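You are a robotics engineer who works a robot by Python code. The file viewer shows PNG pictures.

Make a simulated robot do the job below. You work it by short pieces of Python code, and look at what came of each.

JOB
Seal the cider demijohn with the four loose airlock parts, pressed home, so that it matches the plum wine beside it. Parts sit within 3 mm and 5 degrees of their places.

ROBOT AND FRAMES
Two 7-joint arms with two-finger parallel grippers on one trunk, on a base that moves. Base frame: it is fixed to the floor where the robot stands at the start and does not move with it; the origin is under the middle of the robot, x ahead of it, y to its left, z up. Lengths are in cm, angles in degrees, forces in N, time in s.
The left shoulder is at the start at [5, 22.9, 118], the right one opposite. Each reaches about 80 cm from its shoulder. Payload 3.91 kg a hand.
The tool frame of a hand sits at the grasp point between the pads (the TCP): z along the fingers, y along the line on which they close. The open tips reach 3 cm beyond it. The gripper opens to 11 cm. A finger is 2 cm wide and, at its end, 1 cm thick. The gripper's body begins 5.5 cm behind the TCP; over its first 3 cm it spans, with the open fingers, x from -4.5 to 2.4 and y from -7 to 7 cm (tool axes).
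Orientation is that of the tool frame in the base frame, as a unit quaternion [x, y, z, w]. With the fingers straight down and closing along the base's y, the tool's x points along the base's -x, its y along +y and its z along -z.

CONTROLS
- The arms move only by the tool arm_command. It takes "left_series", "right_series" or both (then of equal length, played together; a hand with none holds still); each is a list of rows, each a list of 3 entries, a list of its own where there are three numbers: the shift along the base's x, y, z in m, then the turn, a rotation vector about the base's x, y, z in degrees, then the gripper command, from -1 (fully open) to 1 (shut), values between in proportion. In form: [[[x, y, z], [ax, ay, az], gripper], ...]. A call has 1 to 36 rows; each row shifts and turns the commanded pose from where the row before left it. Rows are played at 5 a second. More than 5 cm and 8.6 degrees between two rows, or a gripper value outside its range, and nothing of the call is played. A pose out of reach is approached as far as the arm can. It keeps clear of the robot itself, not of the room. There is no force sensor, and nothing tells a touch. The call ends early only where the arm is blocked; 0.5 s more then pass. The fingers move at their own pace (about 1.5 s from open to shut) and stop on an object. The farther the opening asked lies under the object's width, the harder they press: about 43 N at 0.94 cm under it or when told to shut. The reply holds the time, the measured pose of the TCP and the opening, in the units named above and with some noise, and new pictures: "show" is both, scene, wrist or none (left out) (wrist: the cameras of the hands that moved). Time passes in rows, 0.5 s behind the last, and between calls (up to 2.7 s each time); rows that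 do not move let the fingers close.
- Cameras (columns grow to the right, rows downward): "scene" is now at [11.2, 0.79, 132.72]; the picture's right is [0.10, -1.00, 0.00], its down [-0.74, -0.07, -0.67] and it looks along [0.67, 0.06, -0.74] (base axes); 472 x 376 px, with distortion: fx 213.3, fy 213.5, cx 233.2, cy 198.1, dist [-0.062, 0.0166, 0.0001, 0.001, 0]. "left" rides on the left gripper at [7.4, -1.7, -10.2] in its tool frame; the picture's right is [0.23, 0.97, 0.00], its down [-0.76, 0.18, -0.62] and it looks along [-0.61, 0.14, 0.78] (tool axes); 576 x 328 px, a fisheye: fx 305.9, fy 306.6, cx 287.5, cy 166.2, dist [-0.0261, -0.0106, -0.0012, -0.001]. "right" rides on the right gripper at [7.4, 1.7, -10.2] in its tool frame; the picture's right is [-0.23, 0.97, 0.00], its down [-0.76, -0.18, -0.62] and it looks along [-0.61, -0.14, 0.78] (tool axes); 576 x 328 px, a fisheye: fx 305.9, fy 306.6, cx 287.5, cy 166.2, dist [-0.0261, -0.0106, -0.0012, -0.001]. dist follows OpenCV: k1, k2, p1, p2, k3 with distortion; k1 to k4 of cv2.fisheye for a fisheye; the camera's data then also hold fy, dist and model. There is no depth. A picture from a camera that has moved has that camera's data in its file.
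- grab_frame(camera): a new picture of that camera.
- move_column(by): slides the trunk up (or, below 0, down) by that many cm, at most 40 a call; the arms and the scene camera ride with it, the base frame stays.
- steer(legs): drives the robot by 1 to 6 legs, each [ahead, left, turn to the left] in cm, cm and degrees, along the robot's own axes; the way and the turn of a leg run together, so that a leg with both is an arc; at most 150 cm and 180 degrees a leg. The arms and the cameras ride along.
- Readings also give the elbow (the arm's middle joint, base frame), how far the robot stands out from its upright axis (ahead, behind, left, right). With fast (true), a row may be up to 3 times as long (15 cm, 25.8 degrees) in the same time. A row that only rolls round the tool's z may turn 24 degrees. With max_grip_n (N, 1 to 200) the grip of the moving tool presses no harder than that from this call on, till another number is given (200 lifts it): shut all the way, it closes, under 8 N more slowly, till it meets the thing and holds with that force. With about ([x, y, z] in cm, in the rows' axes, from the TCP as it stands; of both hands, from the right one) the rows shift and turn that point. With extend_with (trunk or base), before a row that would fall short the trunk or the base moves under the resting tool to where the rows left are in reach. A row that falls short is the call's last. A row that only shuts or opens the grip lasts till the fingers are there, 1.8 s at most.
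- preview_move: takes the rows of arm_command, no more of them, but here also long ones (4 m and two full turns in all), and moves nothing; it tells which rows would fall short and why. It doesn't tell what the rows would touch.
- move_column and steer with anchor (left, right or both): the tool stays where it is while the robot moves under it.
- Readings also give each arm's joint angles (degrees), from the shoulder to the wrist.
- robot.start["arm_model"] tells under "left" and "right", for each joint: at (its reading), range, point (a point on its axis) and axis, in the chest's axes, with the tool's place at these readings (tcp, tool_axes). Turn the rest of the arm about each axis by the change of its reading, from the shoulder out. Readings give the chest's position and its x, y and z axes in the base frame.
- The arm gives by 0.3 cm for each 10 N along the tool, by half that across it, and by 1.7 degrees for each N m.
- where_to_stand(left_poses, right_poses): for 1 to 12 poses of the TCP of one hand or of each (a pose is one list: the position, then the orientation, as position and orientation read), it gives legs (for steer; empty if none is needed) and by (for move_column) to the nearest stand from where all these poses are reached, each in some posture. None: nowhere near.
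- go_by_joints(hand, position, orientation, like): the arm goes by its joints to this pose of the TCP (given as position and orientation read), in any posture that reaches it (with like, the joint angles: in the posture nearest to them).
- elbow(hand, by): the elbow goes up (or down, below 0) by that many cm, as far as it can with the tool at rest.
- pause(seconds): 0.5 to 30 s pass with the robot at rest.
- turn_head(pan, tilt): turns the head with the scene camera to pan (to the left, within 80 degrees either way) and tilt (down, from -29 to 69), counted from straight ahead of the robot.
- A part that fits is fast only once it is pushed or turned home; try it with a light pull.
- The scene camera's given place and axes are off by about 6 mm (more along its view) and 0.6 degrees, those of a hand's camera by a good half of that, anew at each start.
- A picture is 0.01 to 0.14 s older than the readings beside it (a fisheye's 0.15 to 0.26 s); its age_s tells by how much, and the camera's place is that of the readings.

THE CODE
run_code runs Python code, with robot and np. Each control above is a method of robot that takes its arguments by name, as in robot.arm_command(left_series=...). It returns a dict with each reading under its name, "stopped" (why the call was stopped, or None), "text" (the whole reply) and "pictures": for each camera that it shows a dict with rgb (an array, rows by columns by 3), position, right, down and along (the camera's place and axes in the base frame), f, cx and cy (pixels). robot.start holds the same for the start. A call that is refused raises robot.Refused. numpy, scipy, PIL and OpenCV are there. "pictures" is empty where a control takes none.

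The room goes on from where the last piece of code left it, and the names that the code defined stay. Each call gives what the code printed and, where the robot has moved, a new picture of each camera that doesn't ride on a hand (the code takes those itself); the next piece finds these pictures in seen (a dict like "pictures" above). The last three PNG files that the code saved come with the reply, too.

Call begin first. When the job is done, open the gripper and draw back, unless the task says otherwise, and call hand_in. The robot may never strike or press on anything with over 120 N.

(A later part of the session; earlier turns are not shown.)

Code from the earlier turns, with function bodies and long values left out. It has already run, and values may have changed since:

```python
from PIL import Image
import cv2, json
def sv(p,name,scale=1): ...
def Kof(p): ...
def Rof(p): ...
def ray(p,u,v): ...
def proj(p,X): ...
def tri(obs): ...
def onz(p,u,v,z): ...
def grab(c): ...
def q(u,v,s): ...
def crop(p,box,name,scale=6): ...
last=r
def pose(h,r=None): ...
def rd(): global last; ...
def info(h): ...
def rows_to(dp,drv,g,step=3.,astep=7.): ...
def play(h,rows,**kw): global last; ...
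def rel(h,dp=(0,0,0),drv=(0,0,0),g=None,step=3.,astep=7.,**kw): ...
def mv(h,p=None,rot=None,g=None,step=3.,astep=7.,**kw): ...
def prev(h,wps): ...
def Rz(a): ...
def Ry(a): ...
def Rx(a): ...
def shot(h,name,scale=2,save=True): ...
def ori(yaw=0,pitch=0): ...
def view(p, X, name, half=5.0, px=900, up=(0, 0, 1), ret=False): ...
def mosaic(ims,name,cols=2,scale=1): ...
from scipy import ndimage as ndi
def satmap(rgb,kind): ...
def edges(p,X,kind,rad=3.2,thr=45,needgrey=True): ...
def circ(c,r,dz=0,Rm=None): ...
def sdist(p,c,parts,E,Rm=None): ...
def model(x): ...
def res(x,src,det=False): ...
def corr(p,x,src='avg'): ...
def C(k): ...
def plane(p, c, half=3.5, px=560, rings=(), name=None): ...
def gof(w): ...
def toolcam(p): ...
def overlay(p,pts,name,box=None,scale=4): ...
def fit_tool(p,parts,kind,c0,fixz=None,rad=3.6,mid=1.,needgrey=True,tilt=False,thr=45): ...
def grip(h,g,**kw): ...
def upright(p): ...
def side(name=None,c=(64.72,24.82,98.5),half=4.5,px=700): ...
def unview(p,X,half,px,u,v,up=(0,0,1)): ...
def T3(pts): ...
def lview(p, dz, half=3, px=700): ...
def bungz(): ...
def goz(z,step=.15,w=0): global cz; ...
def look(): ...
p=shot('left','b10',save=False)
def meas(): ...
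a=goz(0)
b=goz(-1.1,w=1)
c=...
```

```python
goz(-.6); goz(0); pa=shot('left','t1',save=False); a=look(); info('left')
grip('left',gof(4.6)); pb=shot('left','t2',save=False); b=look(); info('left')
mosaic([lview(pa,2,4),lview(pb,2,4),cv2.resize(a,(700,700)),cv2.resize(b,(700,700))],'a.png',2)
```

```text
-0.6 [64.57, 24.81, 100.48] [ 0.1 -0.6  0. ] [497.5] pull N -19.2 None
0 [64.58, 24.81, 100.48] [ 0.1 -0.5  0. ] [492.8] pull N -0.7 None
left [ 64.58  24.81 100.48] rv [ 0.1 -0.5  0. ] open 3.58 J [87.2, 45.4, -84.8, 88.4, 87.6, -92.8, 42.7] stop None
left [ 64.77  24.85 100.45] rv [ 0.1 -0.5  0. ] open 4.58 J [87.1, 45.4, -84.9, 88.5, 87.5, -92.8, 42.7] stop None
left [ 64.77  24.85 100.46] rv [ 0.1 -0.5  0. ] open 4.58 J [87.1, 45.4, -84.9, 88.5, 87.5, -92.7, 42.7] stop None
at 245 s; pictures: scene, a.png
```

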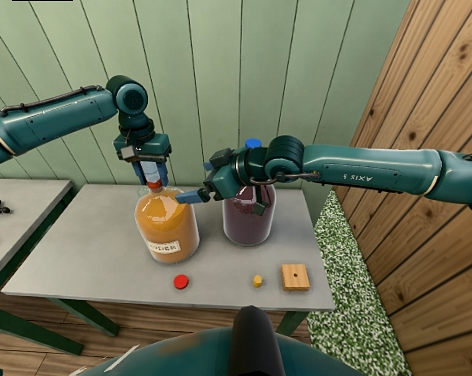

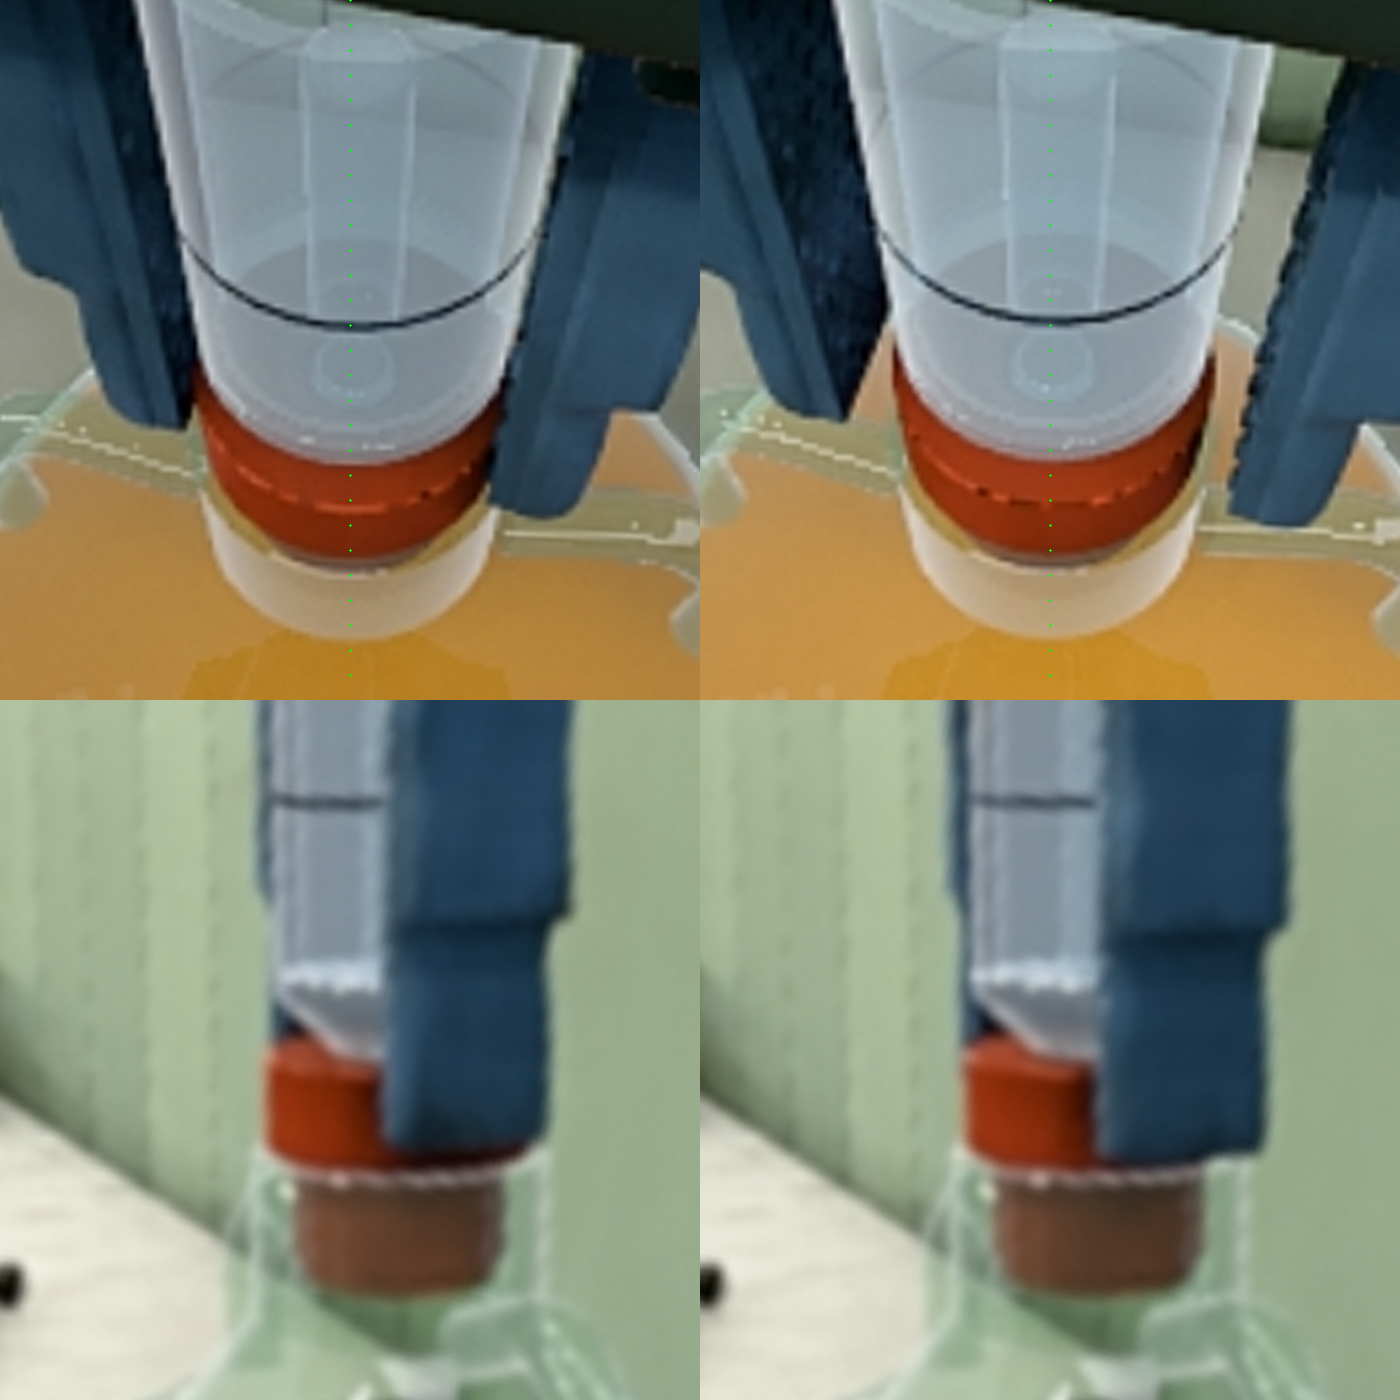

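```python
rel('left',[0,0,3.0],[-0.1,0.4,0],step=.5); p=shot('left','t3',save=False); info('left'); a=look()
mosaic([lview(p,2,4),cv2.resize(a,(700,700))],'a.png',2)
```

```text
left [ 64.77  24.8  103.45] rv [0.1 0.  0. ] open 4.58 J [89.7, 45.0, -83.9, 87.6, 89.5, -95.9, 42.4] stop None
at 248 s; pictures: scene, a.png
```

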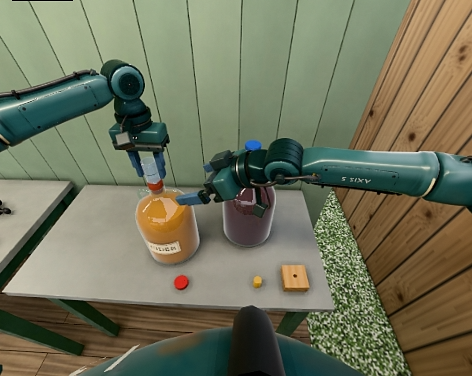

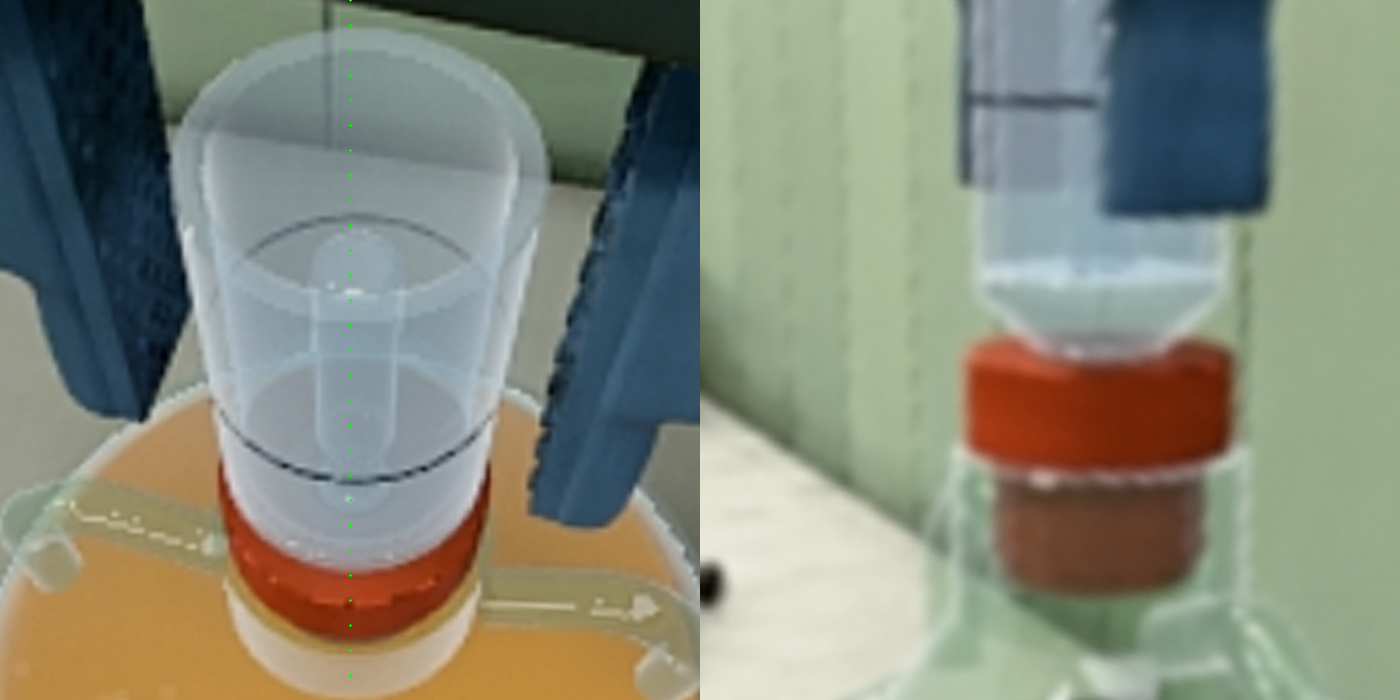

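```python
rel('left',[0,-0.05,0]); grip('left',1,max_grip_n=30); cz=0
goz(0); goz(.12,.05); a=goz(.24,.05); goz(-.8,w=.5); goz(0); goz(.12,.05); b=goz(.24,.05); goz(-.3); c=goz(0)
mosaic([i[:900,300:850] for i in(a,b,c)],'a.png',3)
```

```text
left [ 64.77  24.78 103.45] rv [ 0.1  0.  -0.1] open 3.42 J [89.7, 45.0, -83.9, 87.6, 89.5, -95.9, 42.4] stop None
0 [64.77, 24.78, 103.45] [ 0.1  0.  -0.1] [491.4] pull N -1.2 None
0.12 [64.78, 24.78, 103.45] [ 0.   0.1 -0.1] [488.4] pull N 1.8 None
0.24 [64.59, 24.78, 103.51] [0.1 0.  0. ] [476.9] pull N 2.0 None
-0.8 [64.56, 24.82, 103.44] [ 0.  -0.2  0. ] [500.7] pull N -24.8 None
0 [64.59, 24.82, 103.44] [0.1 0.  0. ] [497.6] pull N 0.9 None
0.12 [64.59, 24.82, 103.44] [ 0.1  0.  -0.1] [493.1] pull N 3.4 None
0.24 [64.55, 24.82, 103.49] [ 0.1 -0.1  0. ] [485.1] pull N 4.7 None
-0.3 [64.57, 24.83, 103.44] [ 0.1 -0.1  0. ] [494.7] pull N -10.1 None
0 [64.57, 24.83, 103.44] [ 0.   0.  -0.1] [494.1] pull N -0.3 None
at 264 s; pictures: scene, a.png
```

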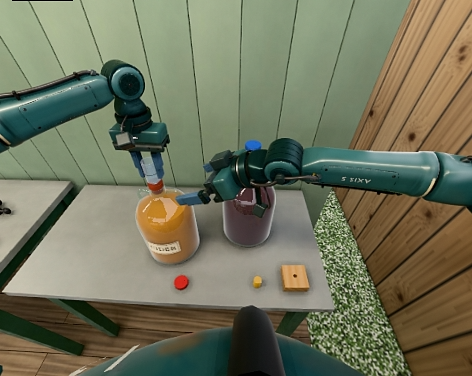

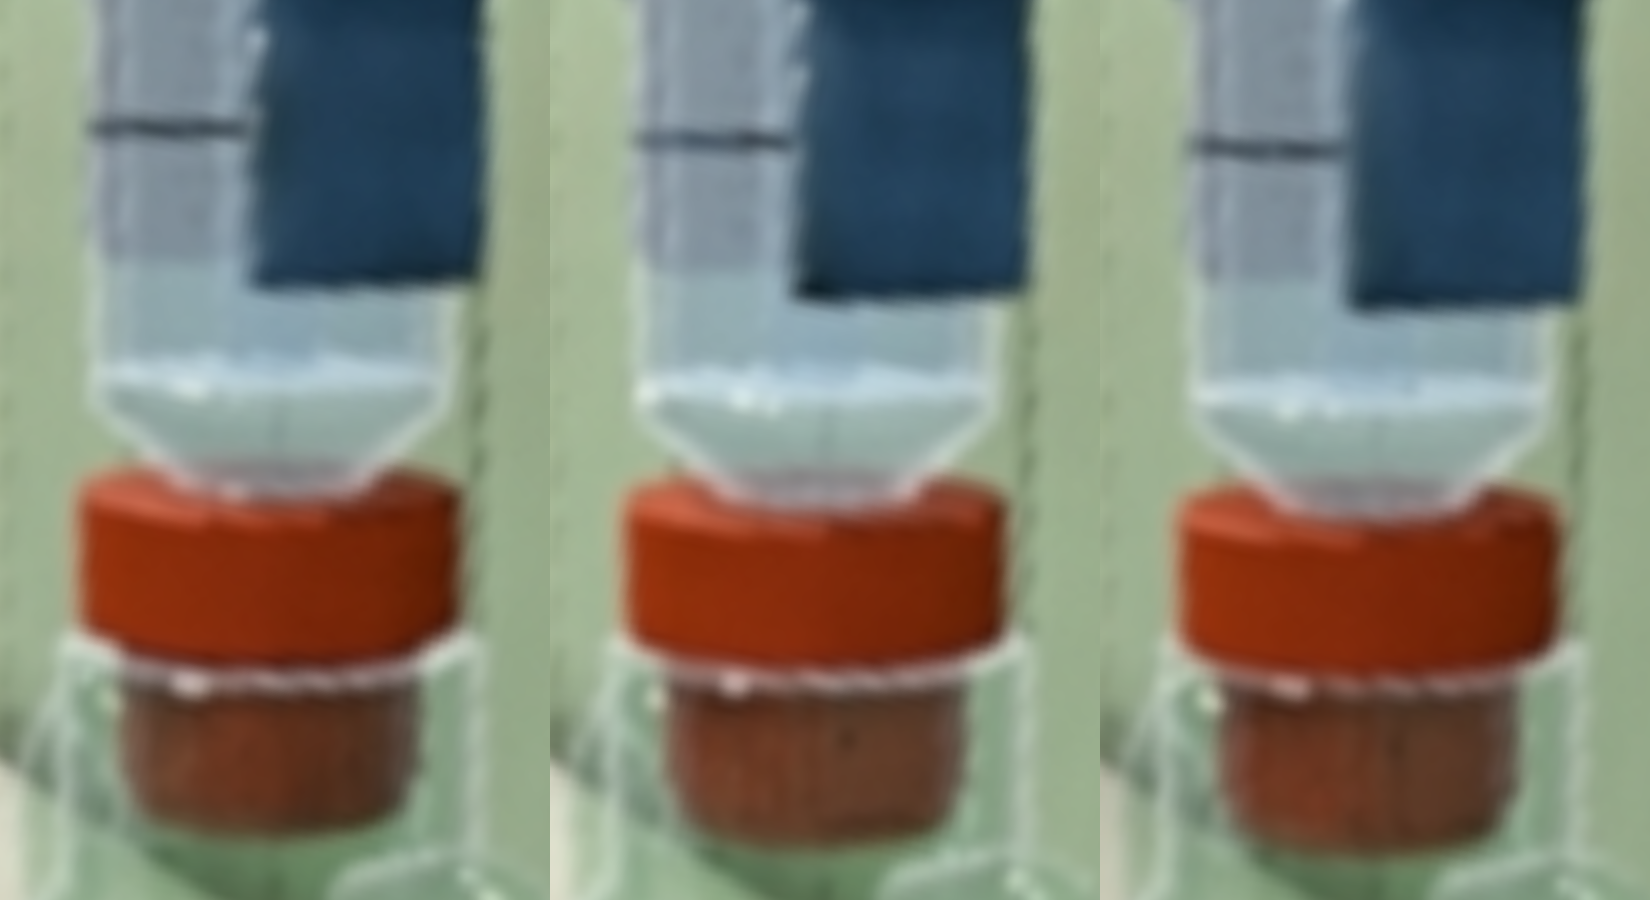

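```python
grip('left',gof(4.8)); rel('left',[0.03,0.02,-3.0],step=.5); rd(); info('left')
grip('left',1,max_grip_n=43); cz=0
goz(0); goz(.12,.05); a=goz(.24,.05); b=goz(.36,.05)
mosaic([i[:900,300:850] for i in(a,b)],'a.png',2)
```

```text
left [ 64.69  24.84 103.25] rv [ 0.   0.  -0.1] open 4.8 J [89.1, 45.0, -83.4, 87.8, 89.1, -95.9, 42.5] stop None
left [ 64.76  24.87 100.35] rv [ 0.   0.  -0.1] open 4.8 J [86.0, 45.1, -84.2, 87.8, 87.0, -92.9, 42.3] stop None
left [ 64.76  24.86 100.35] rv [ 0.   0.  -0.1] open 3.58 J [86.0, 45.1, -84.2, 87.8, 87.0, -92.9, 42.3] stop None
0 [64.76, 24.86, 100.35] [ 0.   0.  -0.1] [489.8] pull N -1.7 None
0.12 [64.69, 24.83, 100.47] [ 0.1 -0.2  0. ] [478.4] pull N -1.5 None
0.24 [64.69, 24.84, 100.49] [ 0.  -0.2  0. ] [473.4] pull N 0.8 None
0.36 [64.72, 24.92, 100.61] [ 0.  -0.2  0. ] [461.4] pull N 0.8 None
at 273 s; pictures: scene, a.png
```

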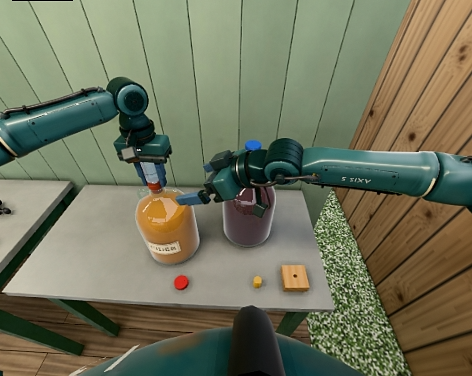

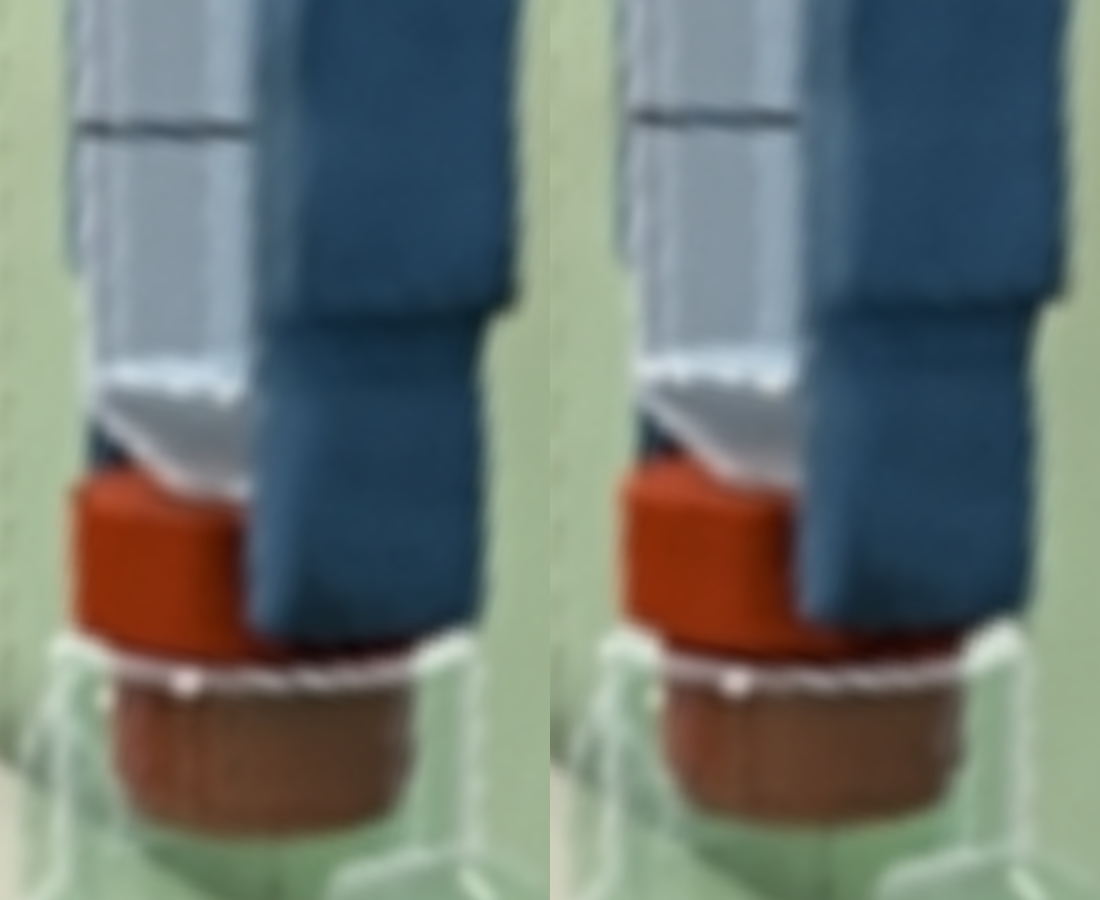

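```python
goz(-1.1,w=1); goz(0); goz(.15,.05); a=goz(.3,.05); goz(0)
grip('left',gof(4.8)); robot.pause(seconds=2); grip('left',1,max_grip_n=43)
goz(0); goz(.15,.05); b=goz(.3,.05); goz(0)
mosaic([i[:900,300:850] for i in(a,b)],'a.png',2)
```

```text
-1.1 [64.76, 24.81, 100.4] [ 0.2 -0.5  0. ] [502.] pull N -34.3 None
0 [64.76, 24.8, 100.4] [ 0.1 -0.3  0. ] [490.6] pull N -1.5 None
0.15 [64.77, 24.81, 100.4] [ 0.1 -0.3  0. ] [487.] pull N 2.3 None
0.3 [64.77, 24.81, 100.4] [ 0.1 -0.3  0. ] [484.4] pull N 6.5 None
0 [64.76, 24.81, 100.4] [ 0.1 -0.3  0. ] [486.3] pull N -2.9 None
left [ 64.64  24.64 100.48] rv [-0.1  0.2  0. ] open 4.77 J [85.6, 45.0, -83.6, 87.8, 86.9, -93.4, 42.3] stop None
left [ 64.65  24.65 100.49] rv [-0.1  0.2  0. ] open 3.58 J [85.7, 45.0, -83.6, 87.8, 86.9, -93.4, 42.3] stop None
0 [64.65, 24.65, 100.49] [0.  0.2 0. ] [488.9] pull N -2.0 None
0.15 [64.65, 24.65, 100.49] [-0.1  0.2  0. ] [484.9] pull N 1.6 None
0.3 [64.7, 24.92, 100.56] [0.  0.2 0. ] [465.4] pull N 0.1 None
0 [64.6, 24.8, 100.48] [-0.1  0.2  0. ] [489.8] pull N -1.7 None
at 293 s; pictures: scene, a.png
```

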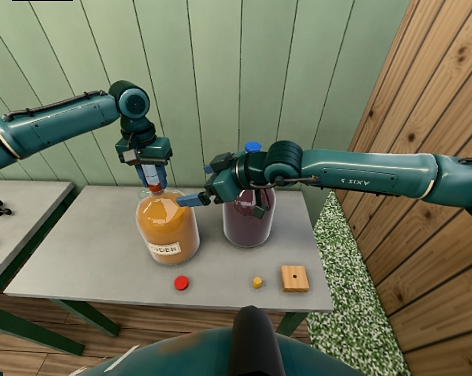

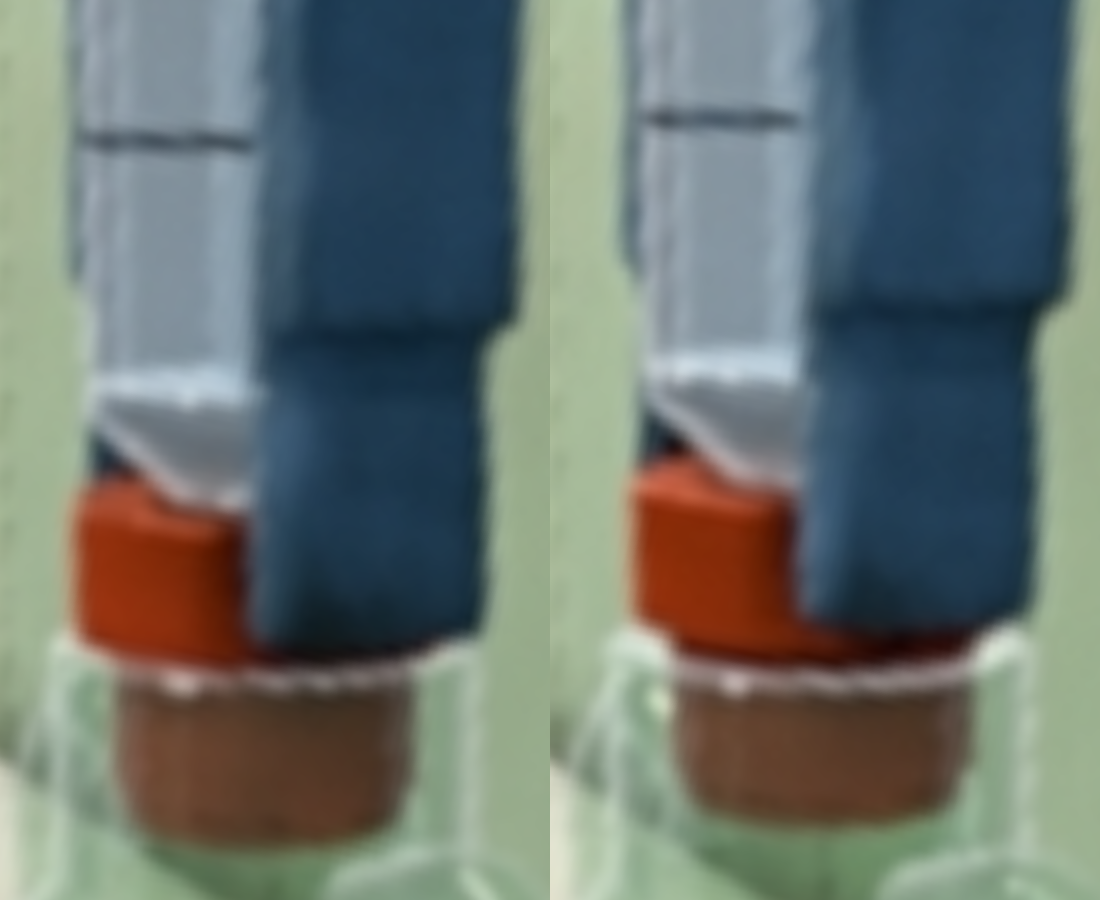

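```python
def pulltest(zs,thr=.1):
    goz(0); t0=meas()[1][0]
    for z in zs:
        goz(z,.04)
        if t0-meas()[1][0]>thr*100+z*15: print('moved at',z); return z
    print('held'); return None
goz(-1.1,w=1); goz(-.1); goz(0)
grip('left',gof(4.5)); robot.pause(seconds=2); grip('left',1,max_grip_n=7.5); robot.pause(seconds=1)
pulltest([.06,.12,.18,.24,.30,.36])
```

```text
-1.1 [64.59, 24.79, 100.48] [-0.1 -0.2  0. ] [508.5] pull N -32.2 None
-0.1 [64.6, 24.8, 100.48] [-0.1  0.   0. ] [497.9] pull N -2.4 None
0 [64.61, 24.79, 100.49] [0.1 0.  0. ] [492.7] pull N -0.8 None
left [ 64.72  24.76 100.25] rv [0.1 0.  0. ] open 4.47 J [85.3, 45.1, -84.0, 87.8, 86.6, -92.6, 42.3] stop None
left [ 64.73  24.75 100.25] rv [0.1 0.  0. ] open 3.61 J [85.3, 45.0, -84.0, 87.8, 86.6, -92.6, 42.3] stop None
0 [64.73, 24.75, 100.25] [0.1 0.  0. ] [489.6] pull N -1.8 None
0.06 [64.73, 24.75, 100.25] [0.1 0.  0. ] [489.1] pull N 0.0 None
0.12 [64.63, 24.79, 100.35] [0.1 0.  0. ] [482.7] pull N -0.1 None
0.18 [64.63, 24.92, 100.41] [0.1 0.  0. ] [471.3] pull N -1.9 None
moved at 0.18
at 309 s; pictures: scene
```

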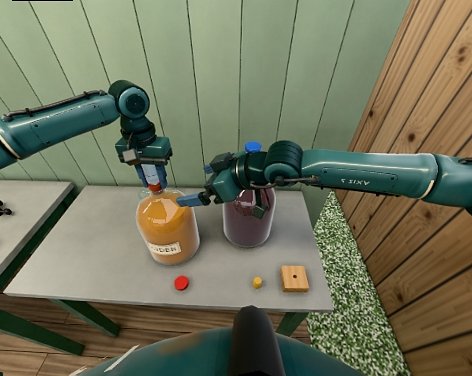

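```python
goz(0); grip('left',1,max_grip_n=43)
for d in (-.3,-.7,-1.1,-1.5):
    print('--- press',d); goz(d,w=1); goz(-.1); r_=pulltest([.15,.3])
```

```text
0 [64.66, 24.74, 100.29] [0.1 0.  0. ] [488.3] pull N -2.2 None
left [ 64.66  24.74 100.29] rv [0.1 0.  0. ] open 3.6 J [85.2, 45.1, -83.9, 87.9, 86.5, -92.7, 42.4] stop None
--- press -0.3
-0.3 [64.65, 24.74, 100.29] [ 0.1 -0.1  0. ] [494.5] pull N -10.2 None
-0.1 [64.66, 24.74, 100.29] [ 0.1 -0.1  0. ] [490.4] pull N -4.9 None
0 [64.66, 24.73, 100.29] [0.1 0.  0. ] [488.4] pull N -2.2 None
0.15 [64.66, 24.74, 100.29] [0.1 0.  0. ] [486.6] pull N 2.2 None
0.3 [64.66, 24.74, 100.29] [0.1 0.  0. ] [481.7] pull N 5.6 None
held
--- press -0.7
-0.7 [64.65, 24.74, 100.29] [ 0.1 -0.1  0. ] [497.6] pull N -22.5 None
-0.1 [64.66, 24.74, 100.29] [ 0.1 -0.1  0. ] [493.2] pull N -3.9 None
0 [64.66, 24.74, 100.29] [0.1 0.  0. ] [488.8] pull N -2.1 None
0.15 [64.66, 24.73, 100.29] [0.1 0.  0. ] [487.4] pull N 2.5 None
0.3 [64.66, 24.73, 100.29] [0.1 0.  0. ] [482.6] pull N 5.9 None
held
--- press -1.1
-1.1 [64.65, 24.74, 100.28] [ 0.  -0.1  0. ] [502.7] pull N -34.1 None
-0.1 [64.66, 24.74, 100.29] [0. 0. 0.] [490.9] pull N -4.7 None
0 [64.66, 24.74, 100.29] [0. 0. 0.] [490.9] pull N -1.4 None
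0.15 [64.66, 24.74, 100.29] [0. 0. 0.] [488.] pull N 2.7 None
0.3 [64.66, 24.74, 100.29] [ 0.   0.1 -0.1] [483.6] pull N 6.2 None
held
--- press -1.5
-1.5 [64.64, 24.74, 100.28] [ 0.  -0.5  0.1] [520.1] pull N -41.6 None
-0.1 [64.65, 24.74, 100.28] [ 0.  -0.2  0.2] [492.2] pull N -4.3 None
0 [64.65, 24.74, 100.28] [ 0.  -0.2  0.2] [488.9] pull N -2.0 None
0.15 [64.65, 24.73, 100.28] [ 0.  -0.1  0.2] [487.2] pull N 2.4 None
0.3 [64.66, 24.73, 100.28] [ 0.  -0.1  0.2] [485.8] pull N 6.9 None
held
at 347 s; pictures: scene
```

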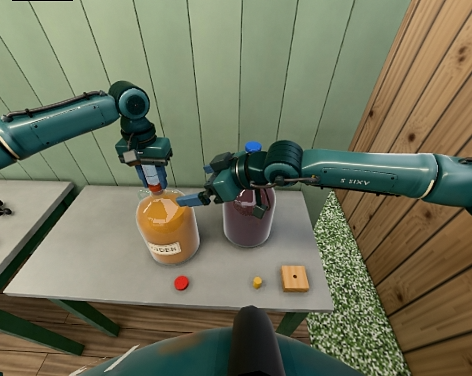

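```python
goz(-.5); goz(0); grip('left',gof(6.5))
rel('left',[0,0,5],step=.7); rel('left',[0,0.7,0]); pa=shot('left','t4',save=False); info('left')
grip('left',gof(4.1),max_grip_n=2); robot.pause(seconds=2); pb=shot('left','t5',save=False); info('left')
grip('left',gof(6.5)); robot.pause(seconds=1); pc=shot('left','t6',save=False); info('left')
mosaic([lview(p,3,4,600) for p in(pa,pb,pc)],'a.png',3)
```

```text
-0.5 [64.65, 24.73, 100.28] [ 0.  -0.2  0.2] [490.5] pull N -18.2 None
0 [64.66, 24.74, 100.28] [ 0.  -0.1  0.2] [488.7] pull N -2.1 None
left [ 64.73  24.71 100.43] rv [ 0.  -0.1  0.2] open 6.49 J [85.4, 45.1, -83.9, 87.9, 86.6, -92.7, 42.5] stop None
left [ 64.66  25.48 105.28] rv [ 0.  -0.1  0.2] open 6.49 J [89.8, 45.2, -79.4, 87.1, 89.2, -100.5, 41.7] stop None
left [ 64.65  25.5  105.31] rv [ 0.  -0.1  0.1] open 4.15 J [89.8, 45.3, -79.3, 87.1, 89.3, -100.4, 41.6] stop None
left [ 64.66  25.51 105.31] rv [ 0.  -0.1  0.1] open 4.15 J [89.8, 45.3, -79.3, 87.1, 89.3, -100.4, 41.6] stop None
left [ 64.66  25.51 105.31] rv [ 0.  -0.1  0.1] open 6.51 J [89.8, 45.3, -79.3, 87.1, 89.3, -100.4, 41.7] stop None
left [ 64.66  25.51 105.31] rv [ 0.  -0.1  0.1] open 6.51 J [89.8, 45.3, -79.3, 87.1, 89.3, -100.4, 41.7] stop None
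at 364 s; pictures: scene, a.png
```

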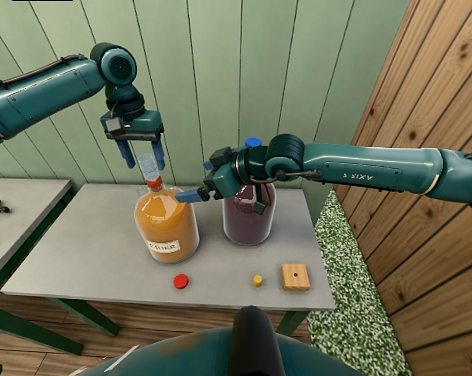

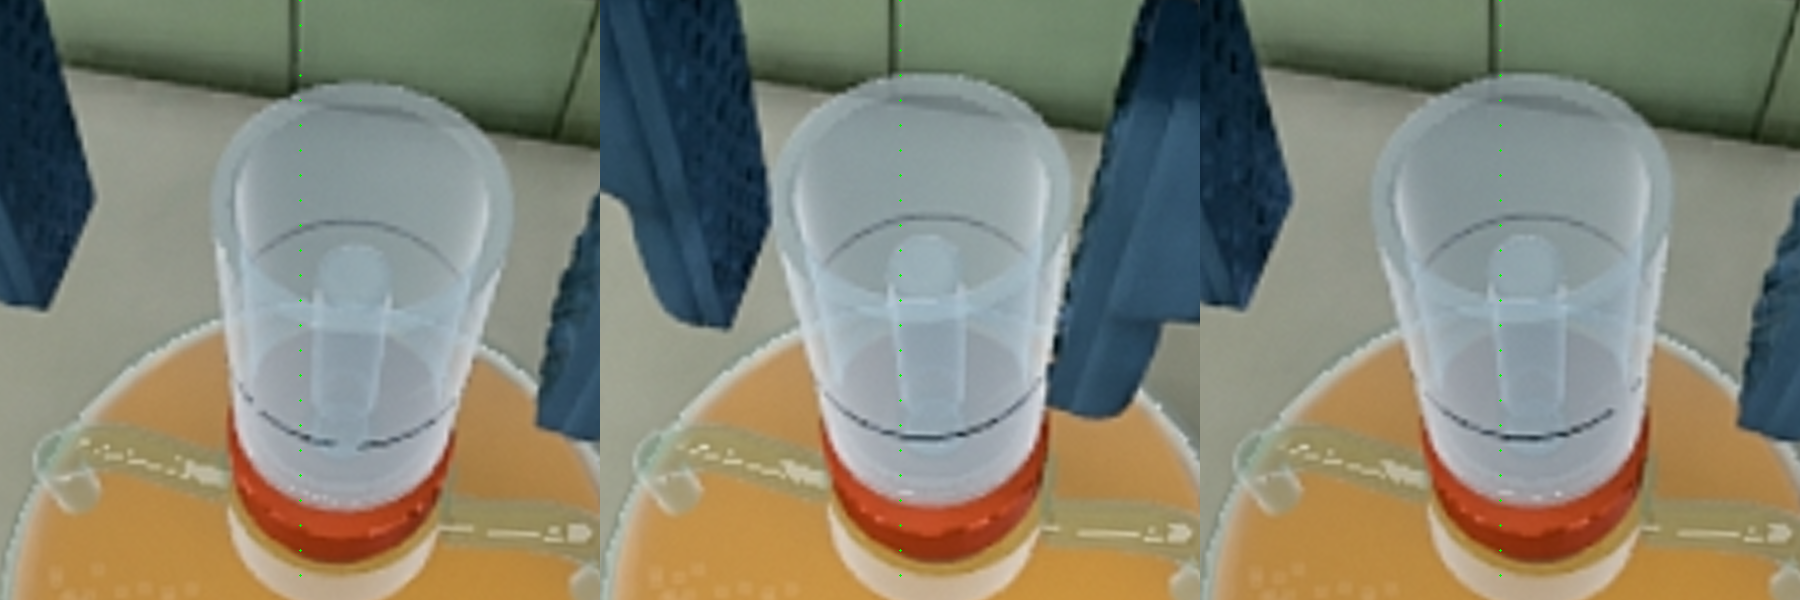

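```python
a=look()
rel('left',[0,-0.5,4],step=1); mv('left',[56,24.8,108],ori(0,30)); mv('left',[56,24.8,103],ori(0,60),g=-1); p=shot('left','t7',save=False); info('left')
mosaic([a[:,150:950],view(C(p),[64.7,24.82,100],None,6,1000,ret=True)[:,100:900]],'a.png',2)
```

```text
left [ 56.01  24.68 103.79] rv [  0.  -55.4   0.2] open 10.99 J [71.9, 73.7, -81.8, 143.8, 25.5, -72.7, 79.5] stop None
at 368 s; pictures: scene, a.png
```

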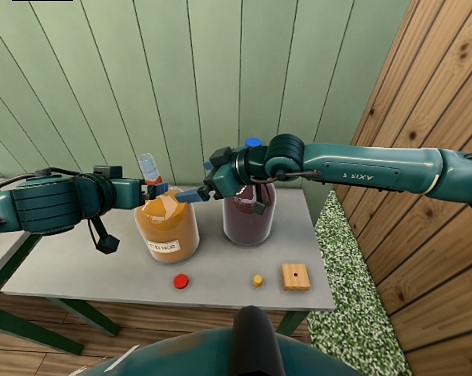

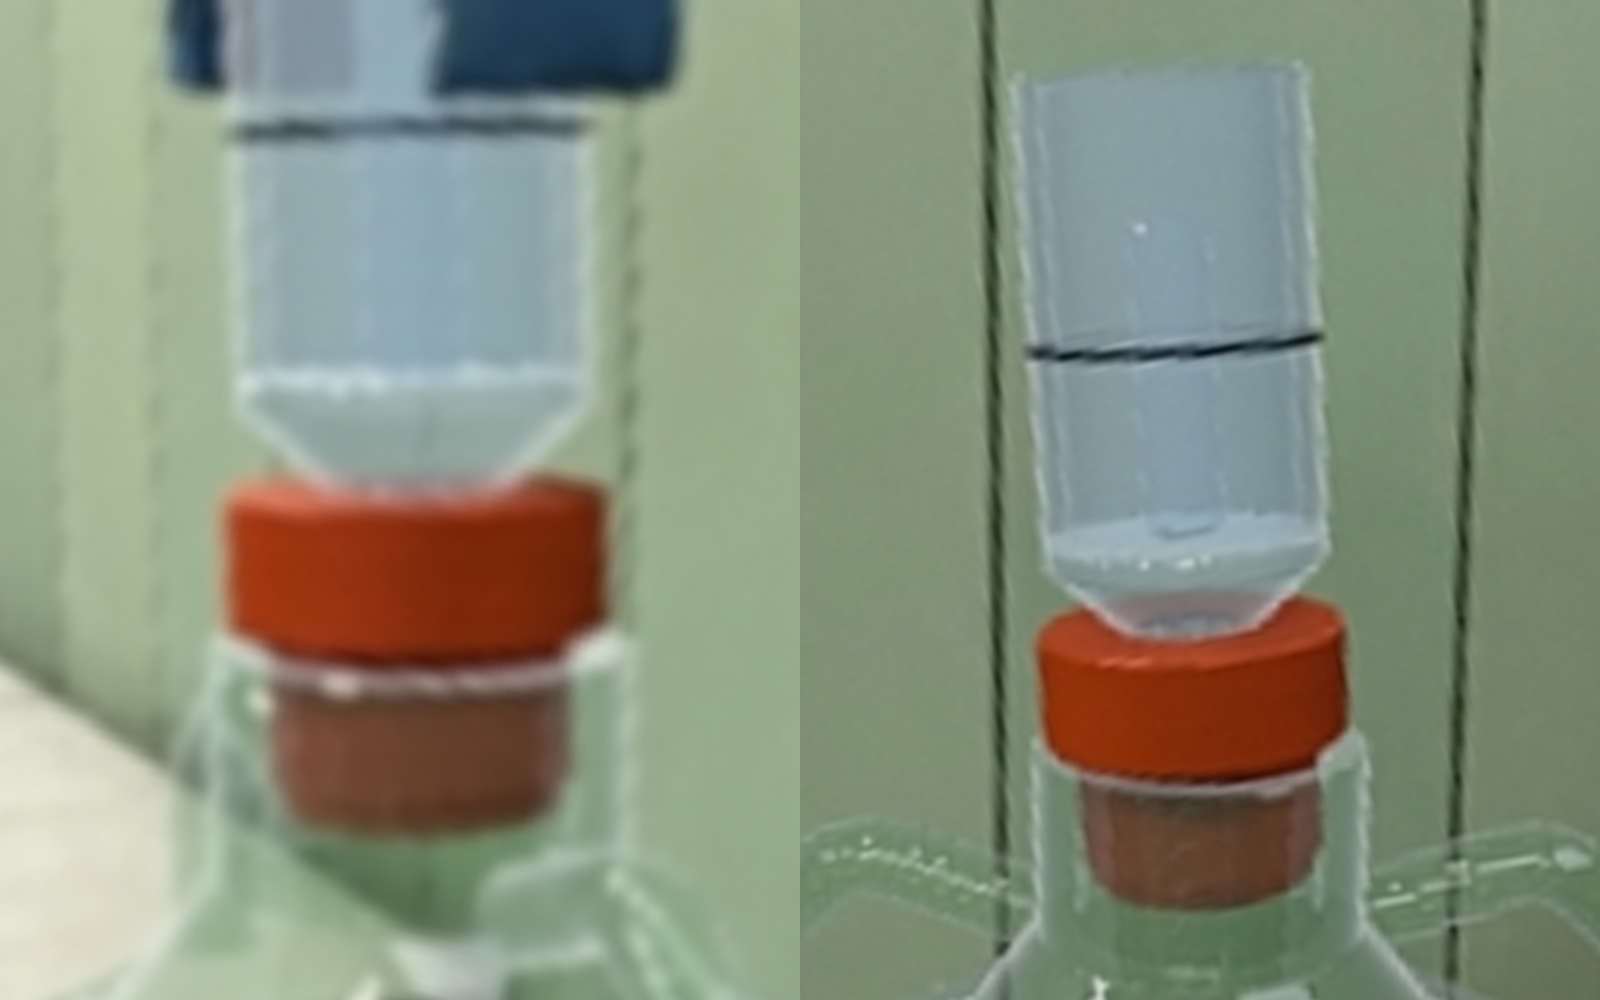

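```python
mv('left',[56,24.8,109],ori(0,30),g=gof(6.5)); rd(); info('left')
mv('left',[60,24.8,111],ori(0,0)); rd(); info('left')
mv('left',[64.68,24.9,110],ori(0,0)); rd(); info('left')
mv('left',[64.68,24.85,105],ori(0,0),step=1); p=shot('left','t8',save=False); info('left')
mosaic([lview(p,3,4,700),cv2.resize(look(),(700,700))],'a.png',2)
```

```text
left [ 56.08  25.04 108.89] rv [ -0.3 -29.8  -0.2] open 8.63 J [86.5, 66.6, -72.3, 130.3, 72.0, -87.9, 61.6] stop None
left [ 59.86  24.72 111.  ] rv [ 0.2 -0.2  0.1] open 6.55 J [95.2, 48.9, -76.0, 97.2, 95.5, -107.4, 49.5] stop None
left [ 64.72  24.87 109.9 ] rv [ 0.3 -0.2  0.1] open 6.55 J [97.1, 43.2, -81.8, 84.5, 93.7, -103.6, 42.0] stop None
left [ 64.65  24.94 105.06] rv [-0.2  0.3 -0.3] open 6.55 J [91.8, 44.5, -82.6, 86.5, 91.2, -98.8, 41.7] stop None
at 375 s; pictures: scene, a.png
```

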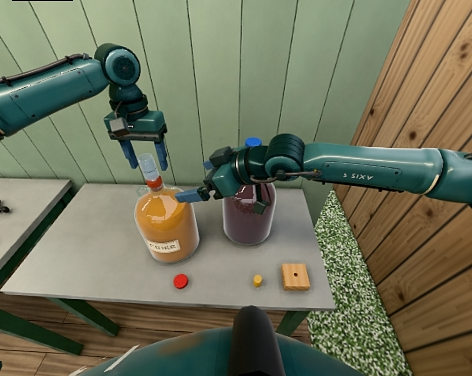

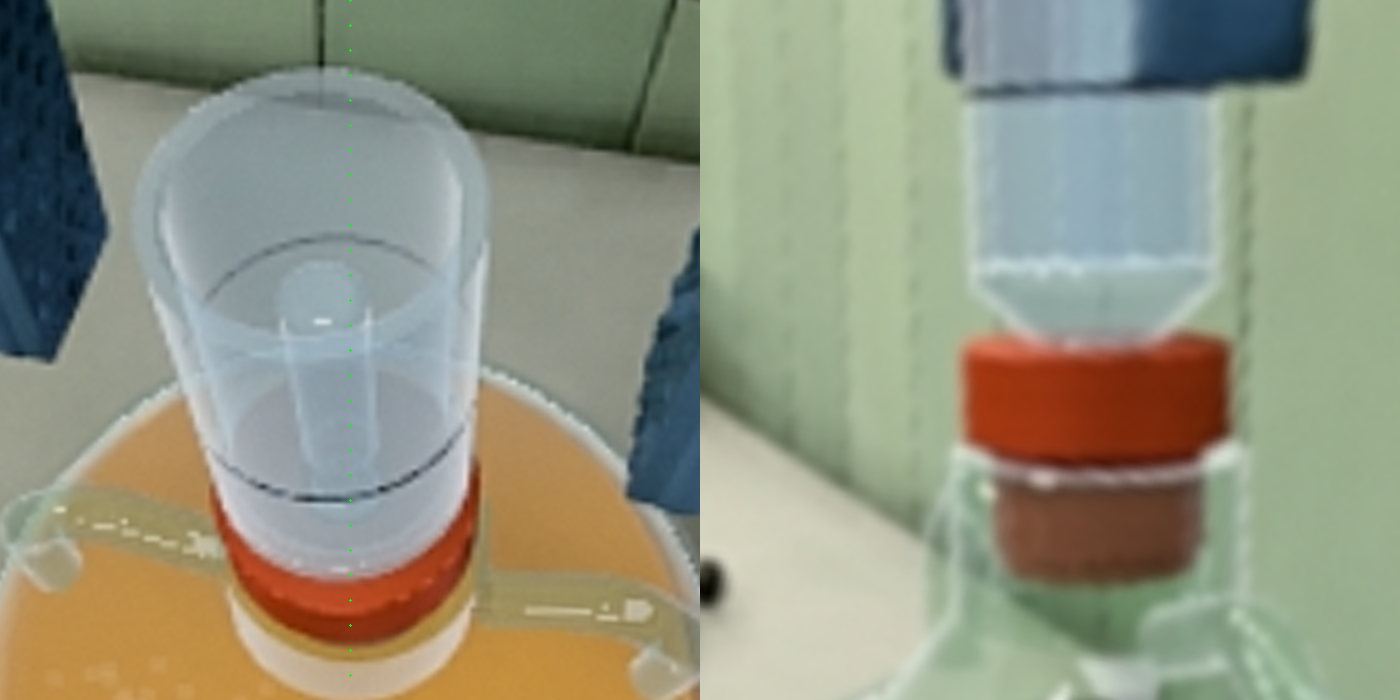

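```python
rel('left',[0,-0.04,-4.55],[0.1,-0.1,0.2],step=.6); rd(); info('left')
grip('left',1,max_grip_n=43); cz=0; p=shot('left','t9',save=False)
a=goz(0); goz(.3); goz(-1.0); b=goz(-.1); p2=shot('left','t10',save=False)
mosaic([lview(p,2,4,700),cv2.resize(a,(700,700)),lview(p2,2,4,700),cv2.resize(b,(700,700))],'a.png',2)
```

```text
left [ 64.59  24.87 100.47] rv [-0.1  0.3  0.1] open 6.55 J [88.7, 45.3, -85.9, 87.7, 89.3, -93.1, 42.4] stop None
left [ 64.59  24.83 100.48] rv [-0.1  0.3  0.1] open 3.57 J [88.7, 45.3, -85.9, 87.7, 89.3, -93.2, 42.4] stop None
0 [64.59, 24.83, 100.48] [-0.1  0.3  0.1] [486.8] pull N -2.7 None
0.3 [64.59, 24.83, 100.48] [-0.1  0.3  0.1] [487.3] pull N 7.4 None
-1.0 [64.58, 24.82, 100.48] [-0.1  0.1  0.1] [501.1] pull N -31.3 None
-0.1 [64.58, 24.83, 100.48] [-0.2  0.2  0. ] [494.1] pull N -3.6 None
at 386 s; pictures: scene, a.png
```

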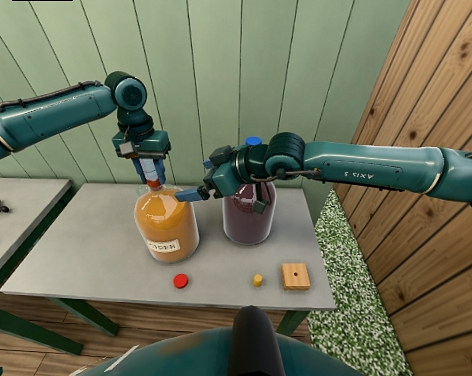

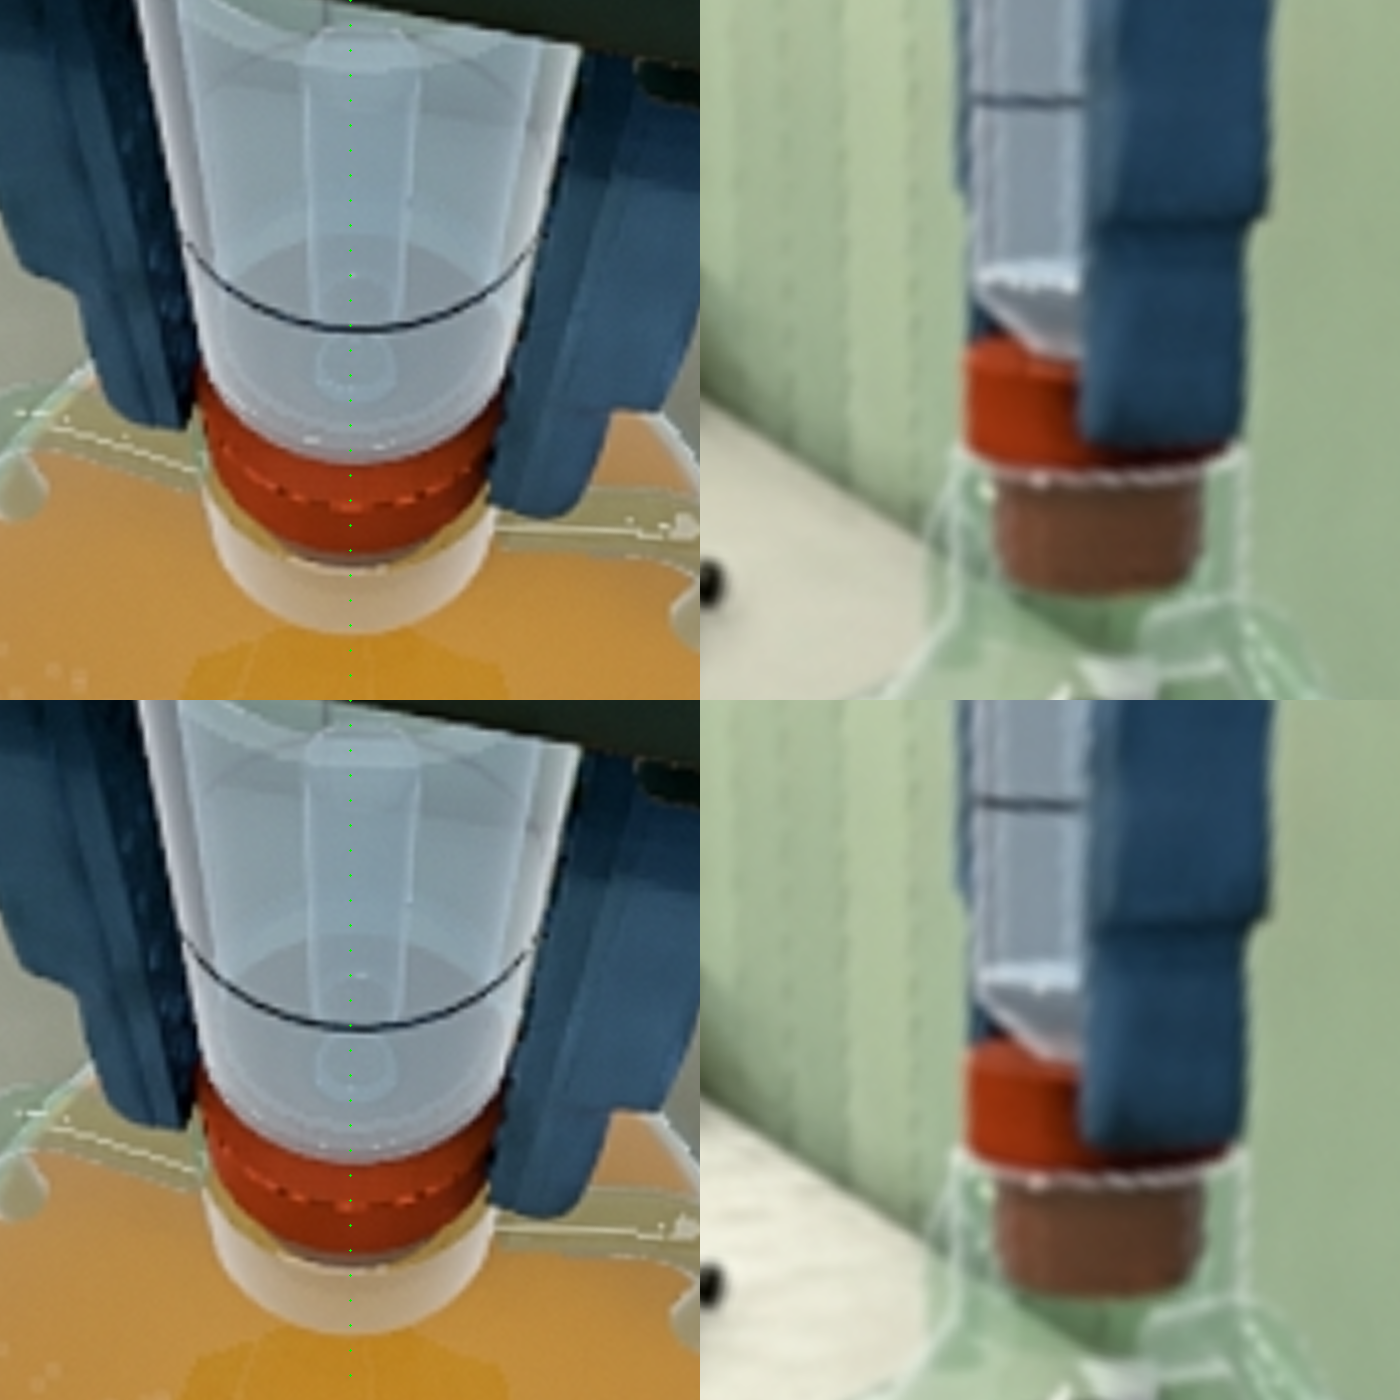

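```python
goz(0); z0=last['left_position'][2]
for z in (.3,.45,.55,.65,.75,.85):
    a=goz(z,.05)
    if last['left_position'][2]>z0+.15: break
Image.fromarray(a).save('a.png')
```

```text
0 [64.58, 24.83, 100.48] [-0.2  0.2  0. ] [489.5] pull N -1.8 None
0.3 [64.59, 24.83, 100.48] [-0.2  0.3  0. ] [485.] pull N 6.7 None
0.45 [64.71, 24.77, 101.0] [-0.2  0.2  0. ] [437.1] pull N -4.3 None
at 391 s; pictures: scene, a.png
```

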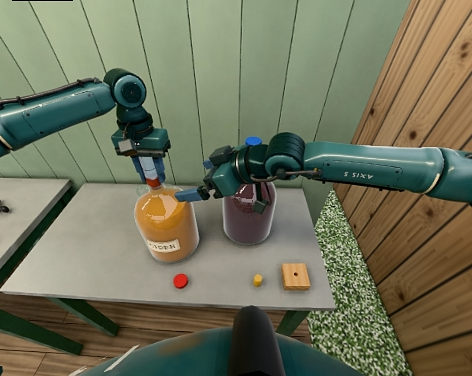

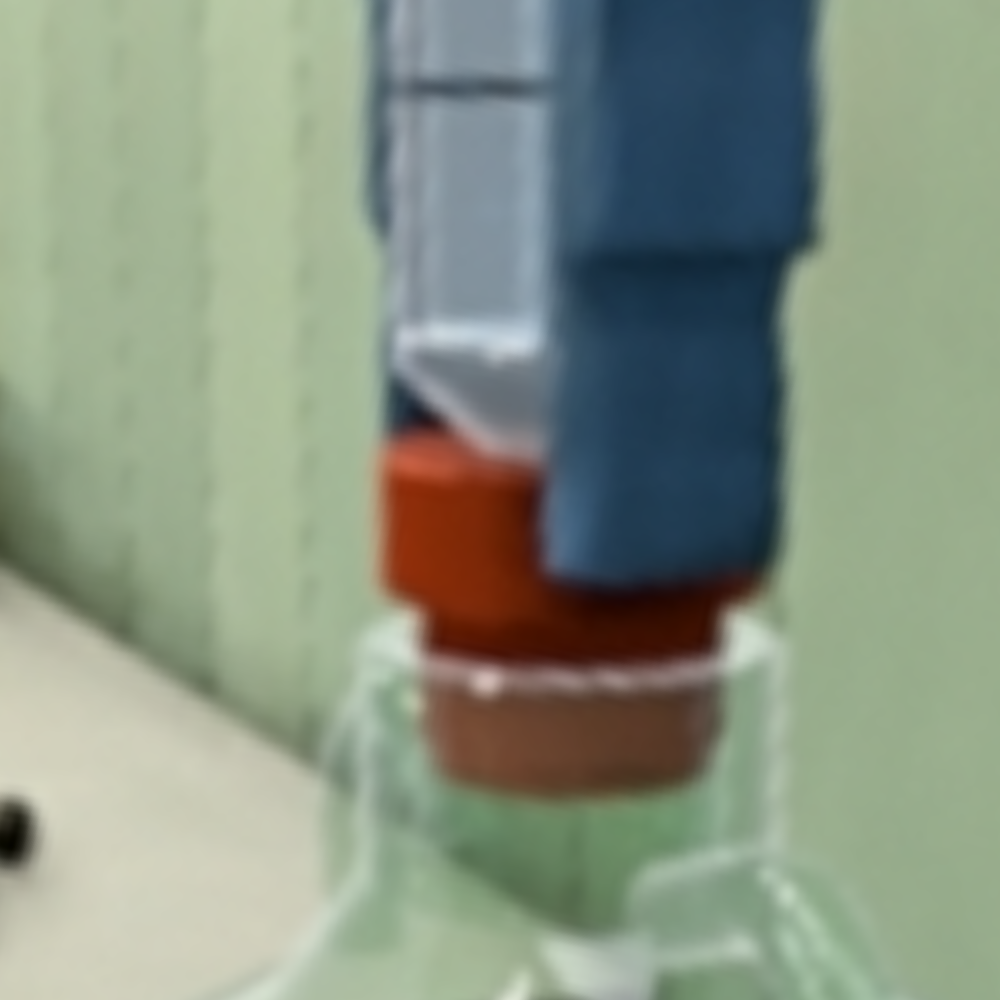

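```python
def lean(im):
    # x of the body's left wall at two heights, and of the neck, in the side view (100 px per cm)
    g=im.astype(float).sum(2); out=[]
    for y0,y1,x0,x1 in((20,90,350,430),(300,370,350,430),(760,840,340,400)):
        pr=g[y0:y1,x0:x1].mean(0); pr=ndi.gaussian_filter1d(pr,2); out.append(x0+int(np.argmax(pr)))
    return out
rel('left',[-0.03,0,0],[0,1.3,0],about=[0,0,-3.9]); rd(); info('left')
goz(-.35); goz(0); goz(.12); a=goz(-.03)
grip('left',gof(5.5)); rel('left',[0,0,0],[0,-1.3,0]); rel('left',[0,0,9],step=1); robot.pause(seconds=2); b=look()
print(lean(b)); mosaic([i[:900,250:850] for i in(a,b)],'a.png',2)
```

```text
left [ 64.78  24.81 100.95] rv [-0.3  1.4  0.1] open 3.57 J [88.8, 44.6, -85.2, 86.6, 90.0, -94.6, 41.9] stop None
-0.35 [64.66, 24.75, 100.41] [-0.2  1.1  0.1] [495.3] pull N -11.6 None
0 [64.66, 24.75, 100.41] [-0.2  1.4  0. ] [493.6] pull N -0.5 None
0.12 [64.66, 24.75, 100.41] [-0.2  1.4  0. ] [490.8] pull N 2.6 None
-0.03 [64.67, 24.75, 100.41] [-0.2  1.4  0. ] [493.7] pull N -1.4 None
left [ 64.73  24.77 100.51] rv [-0.2  1.4  0. ] open 5.48 J [88.3, 44.4, -85.3, 86.1, 89.6, -94.4, 41.6] stop None
[394, 396, 364]
at 403 s; pictures: scene, a.png
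```

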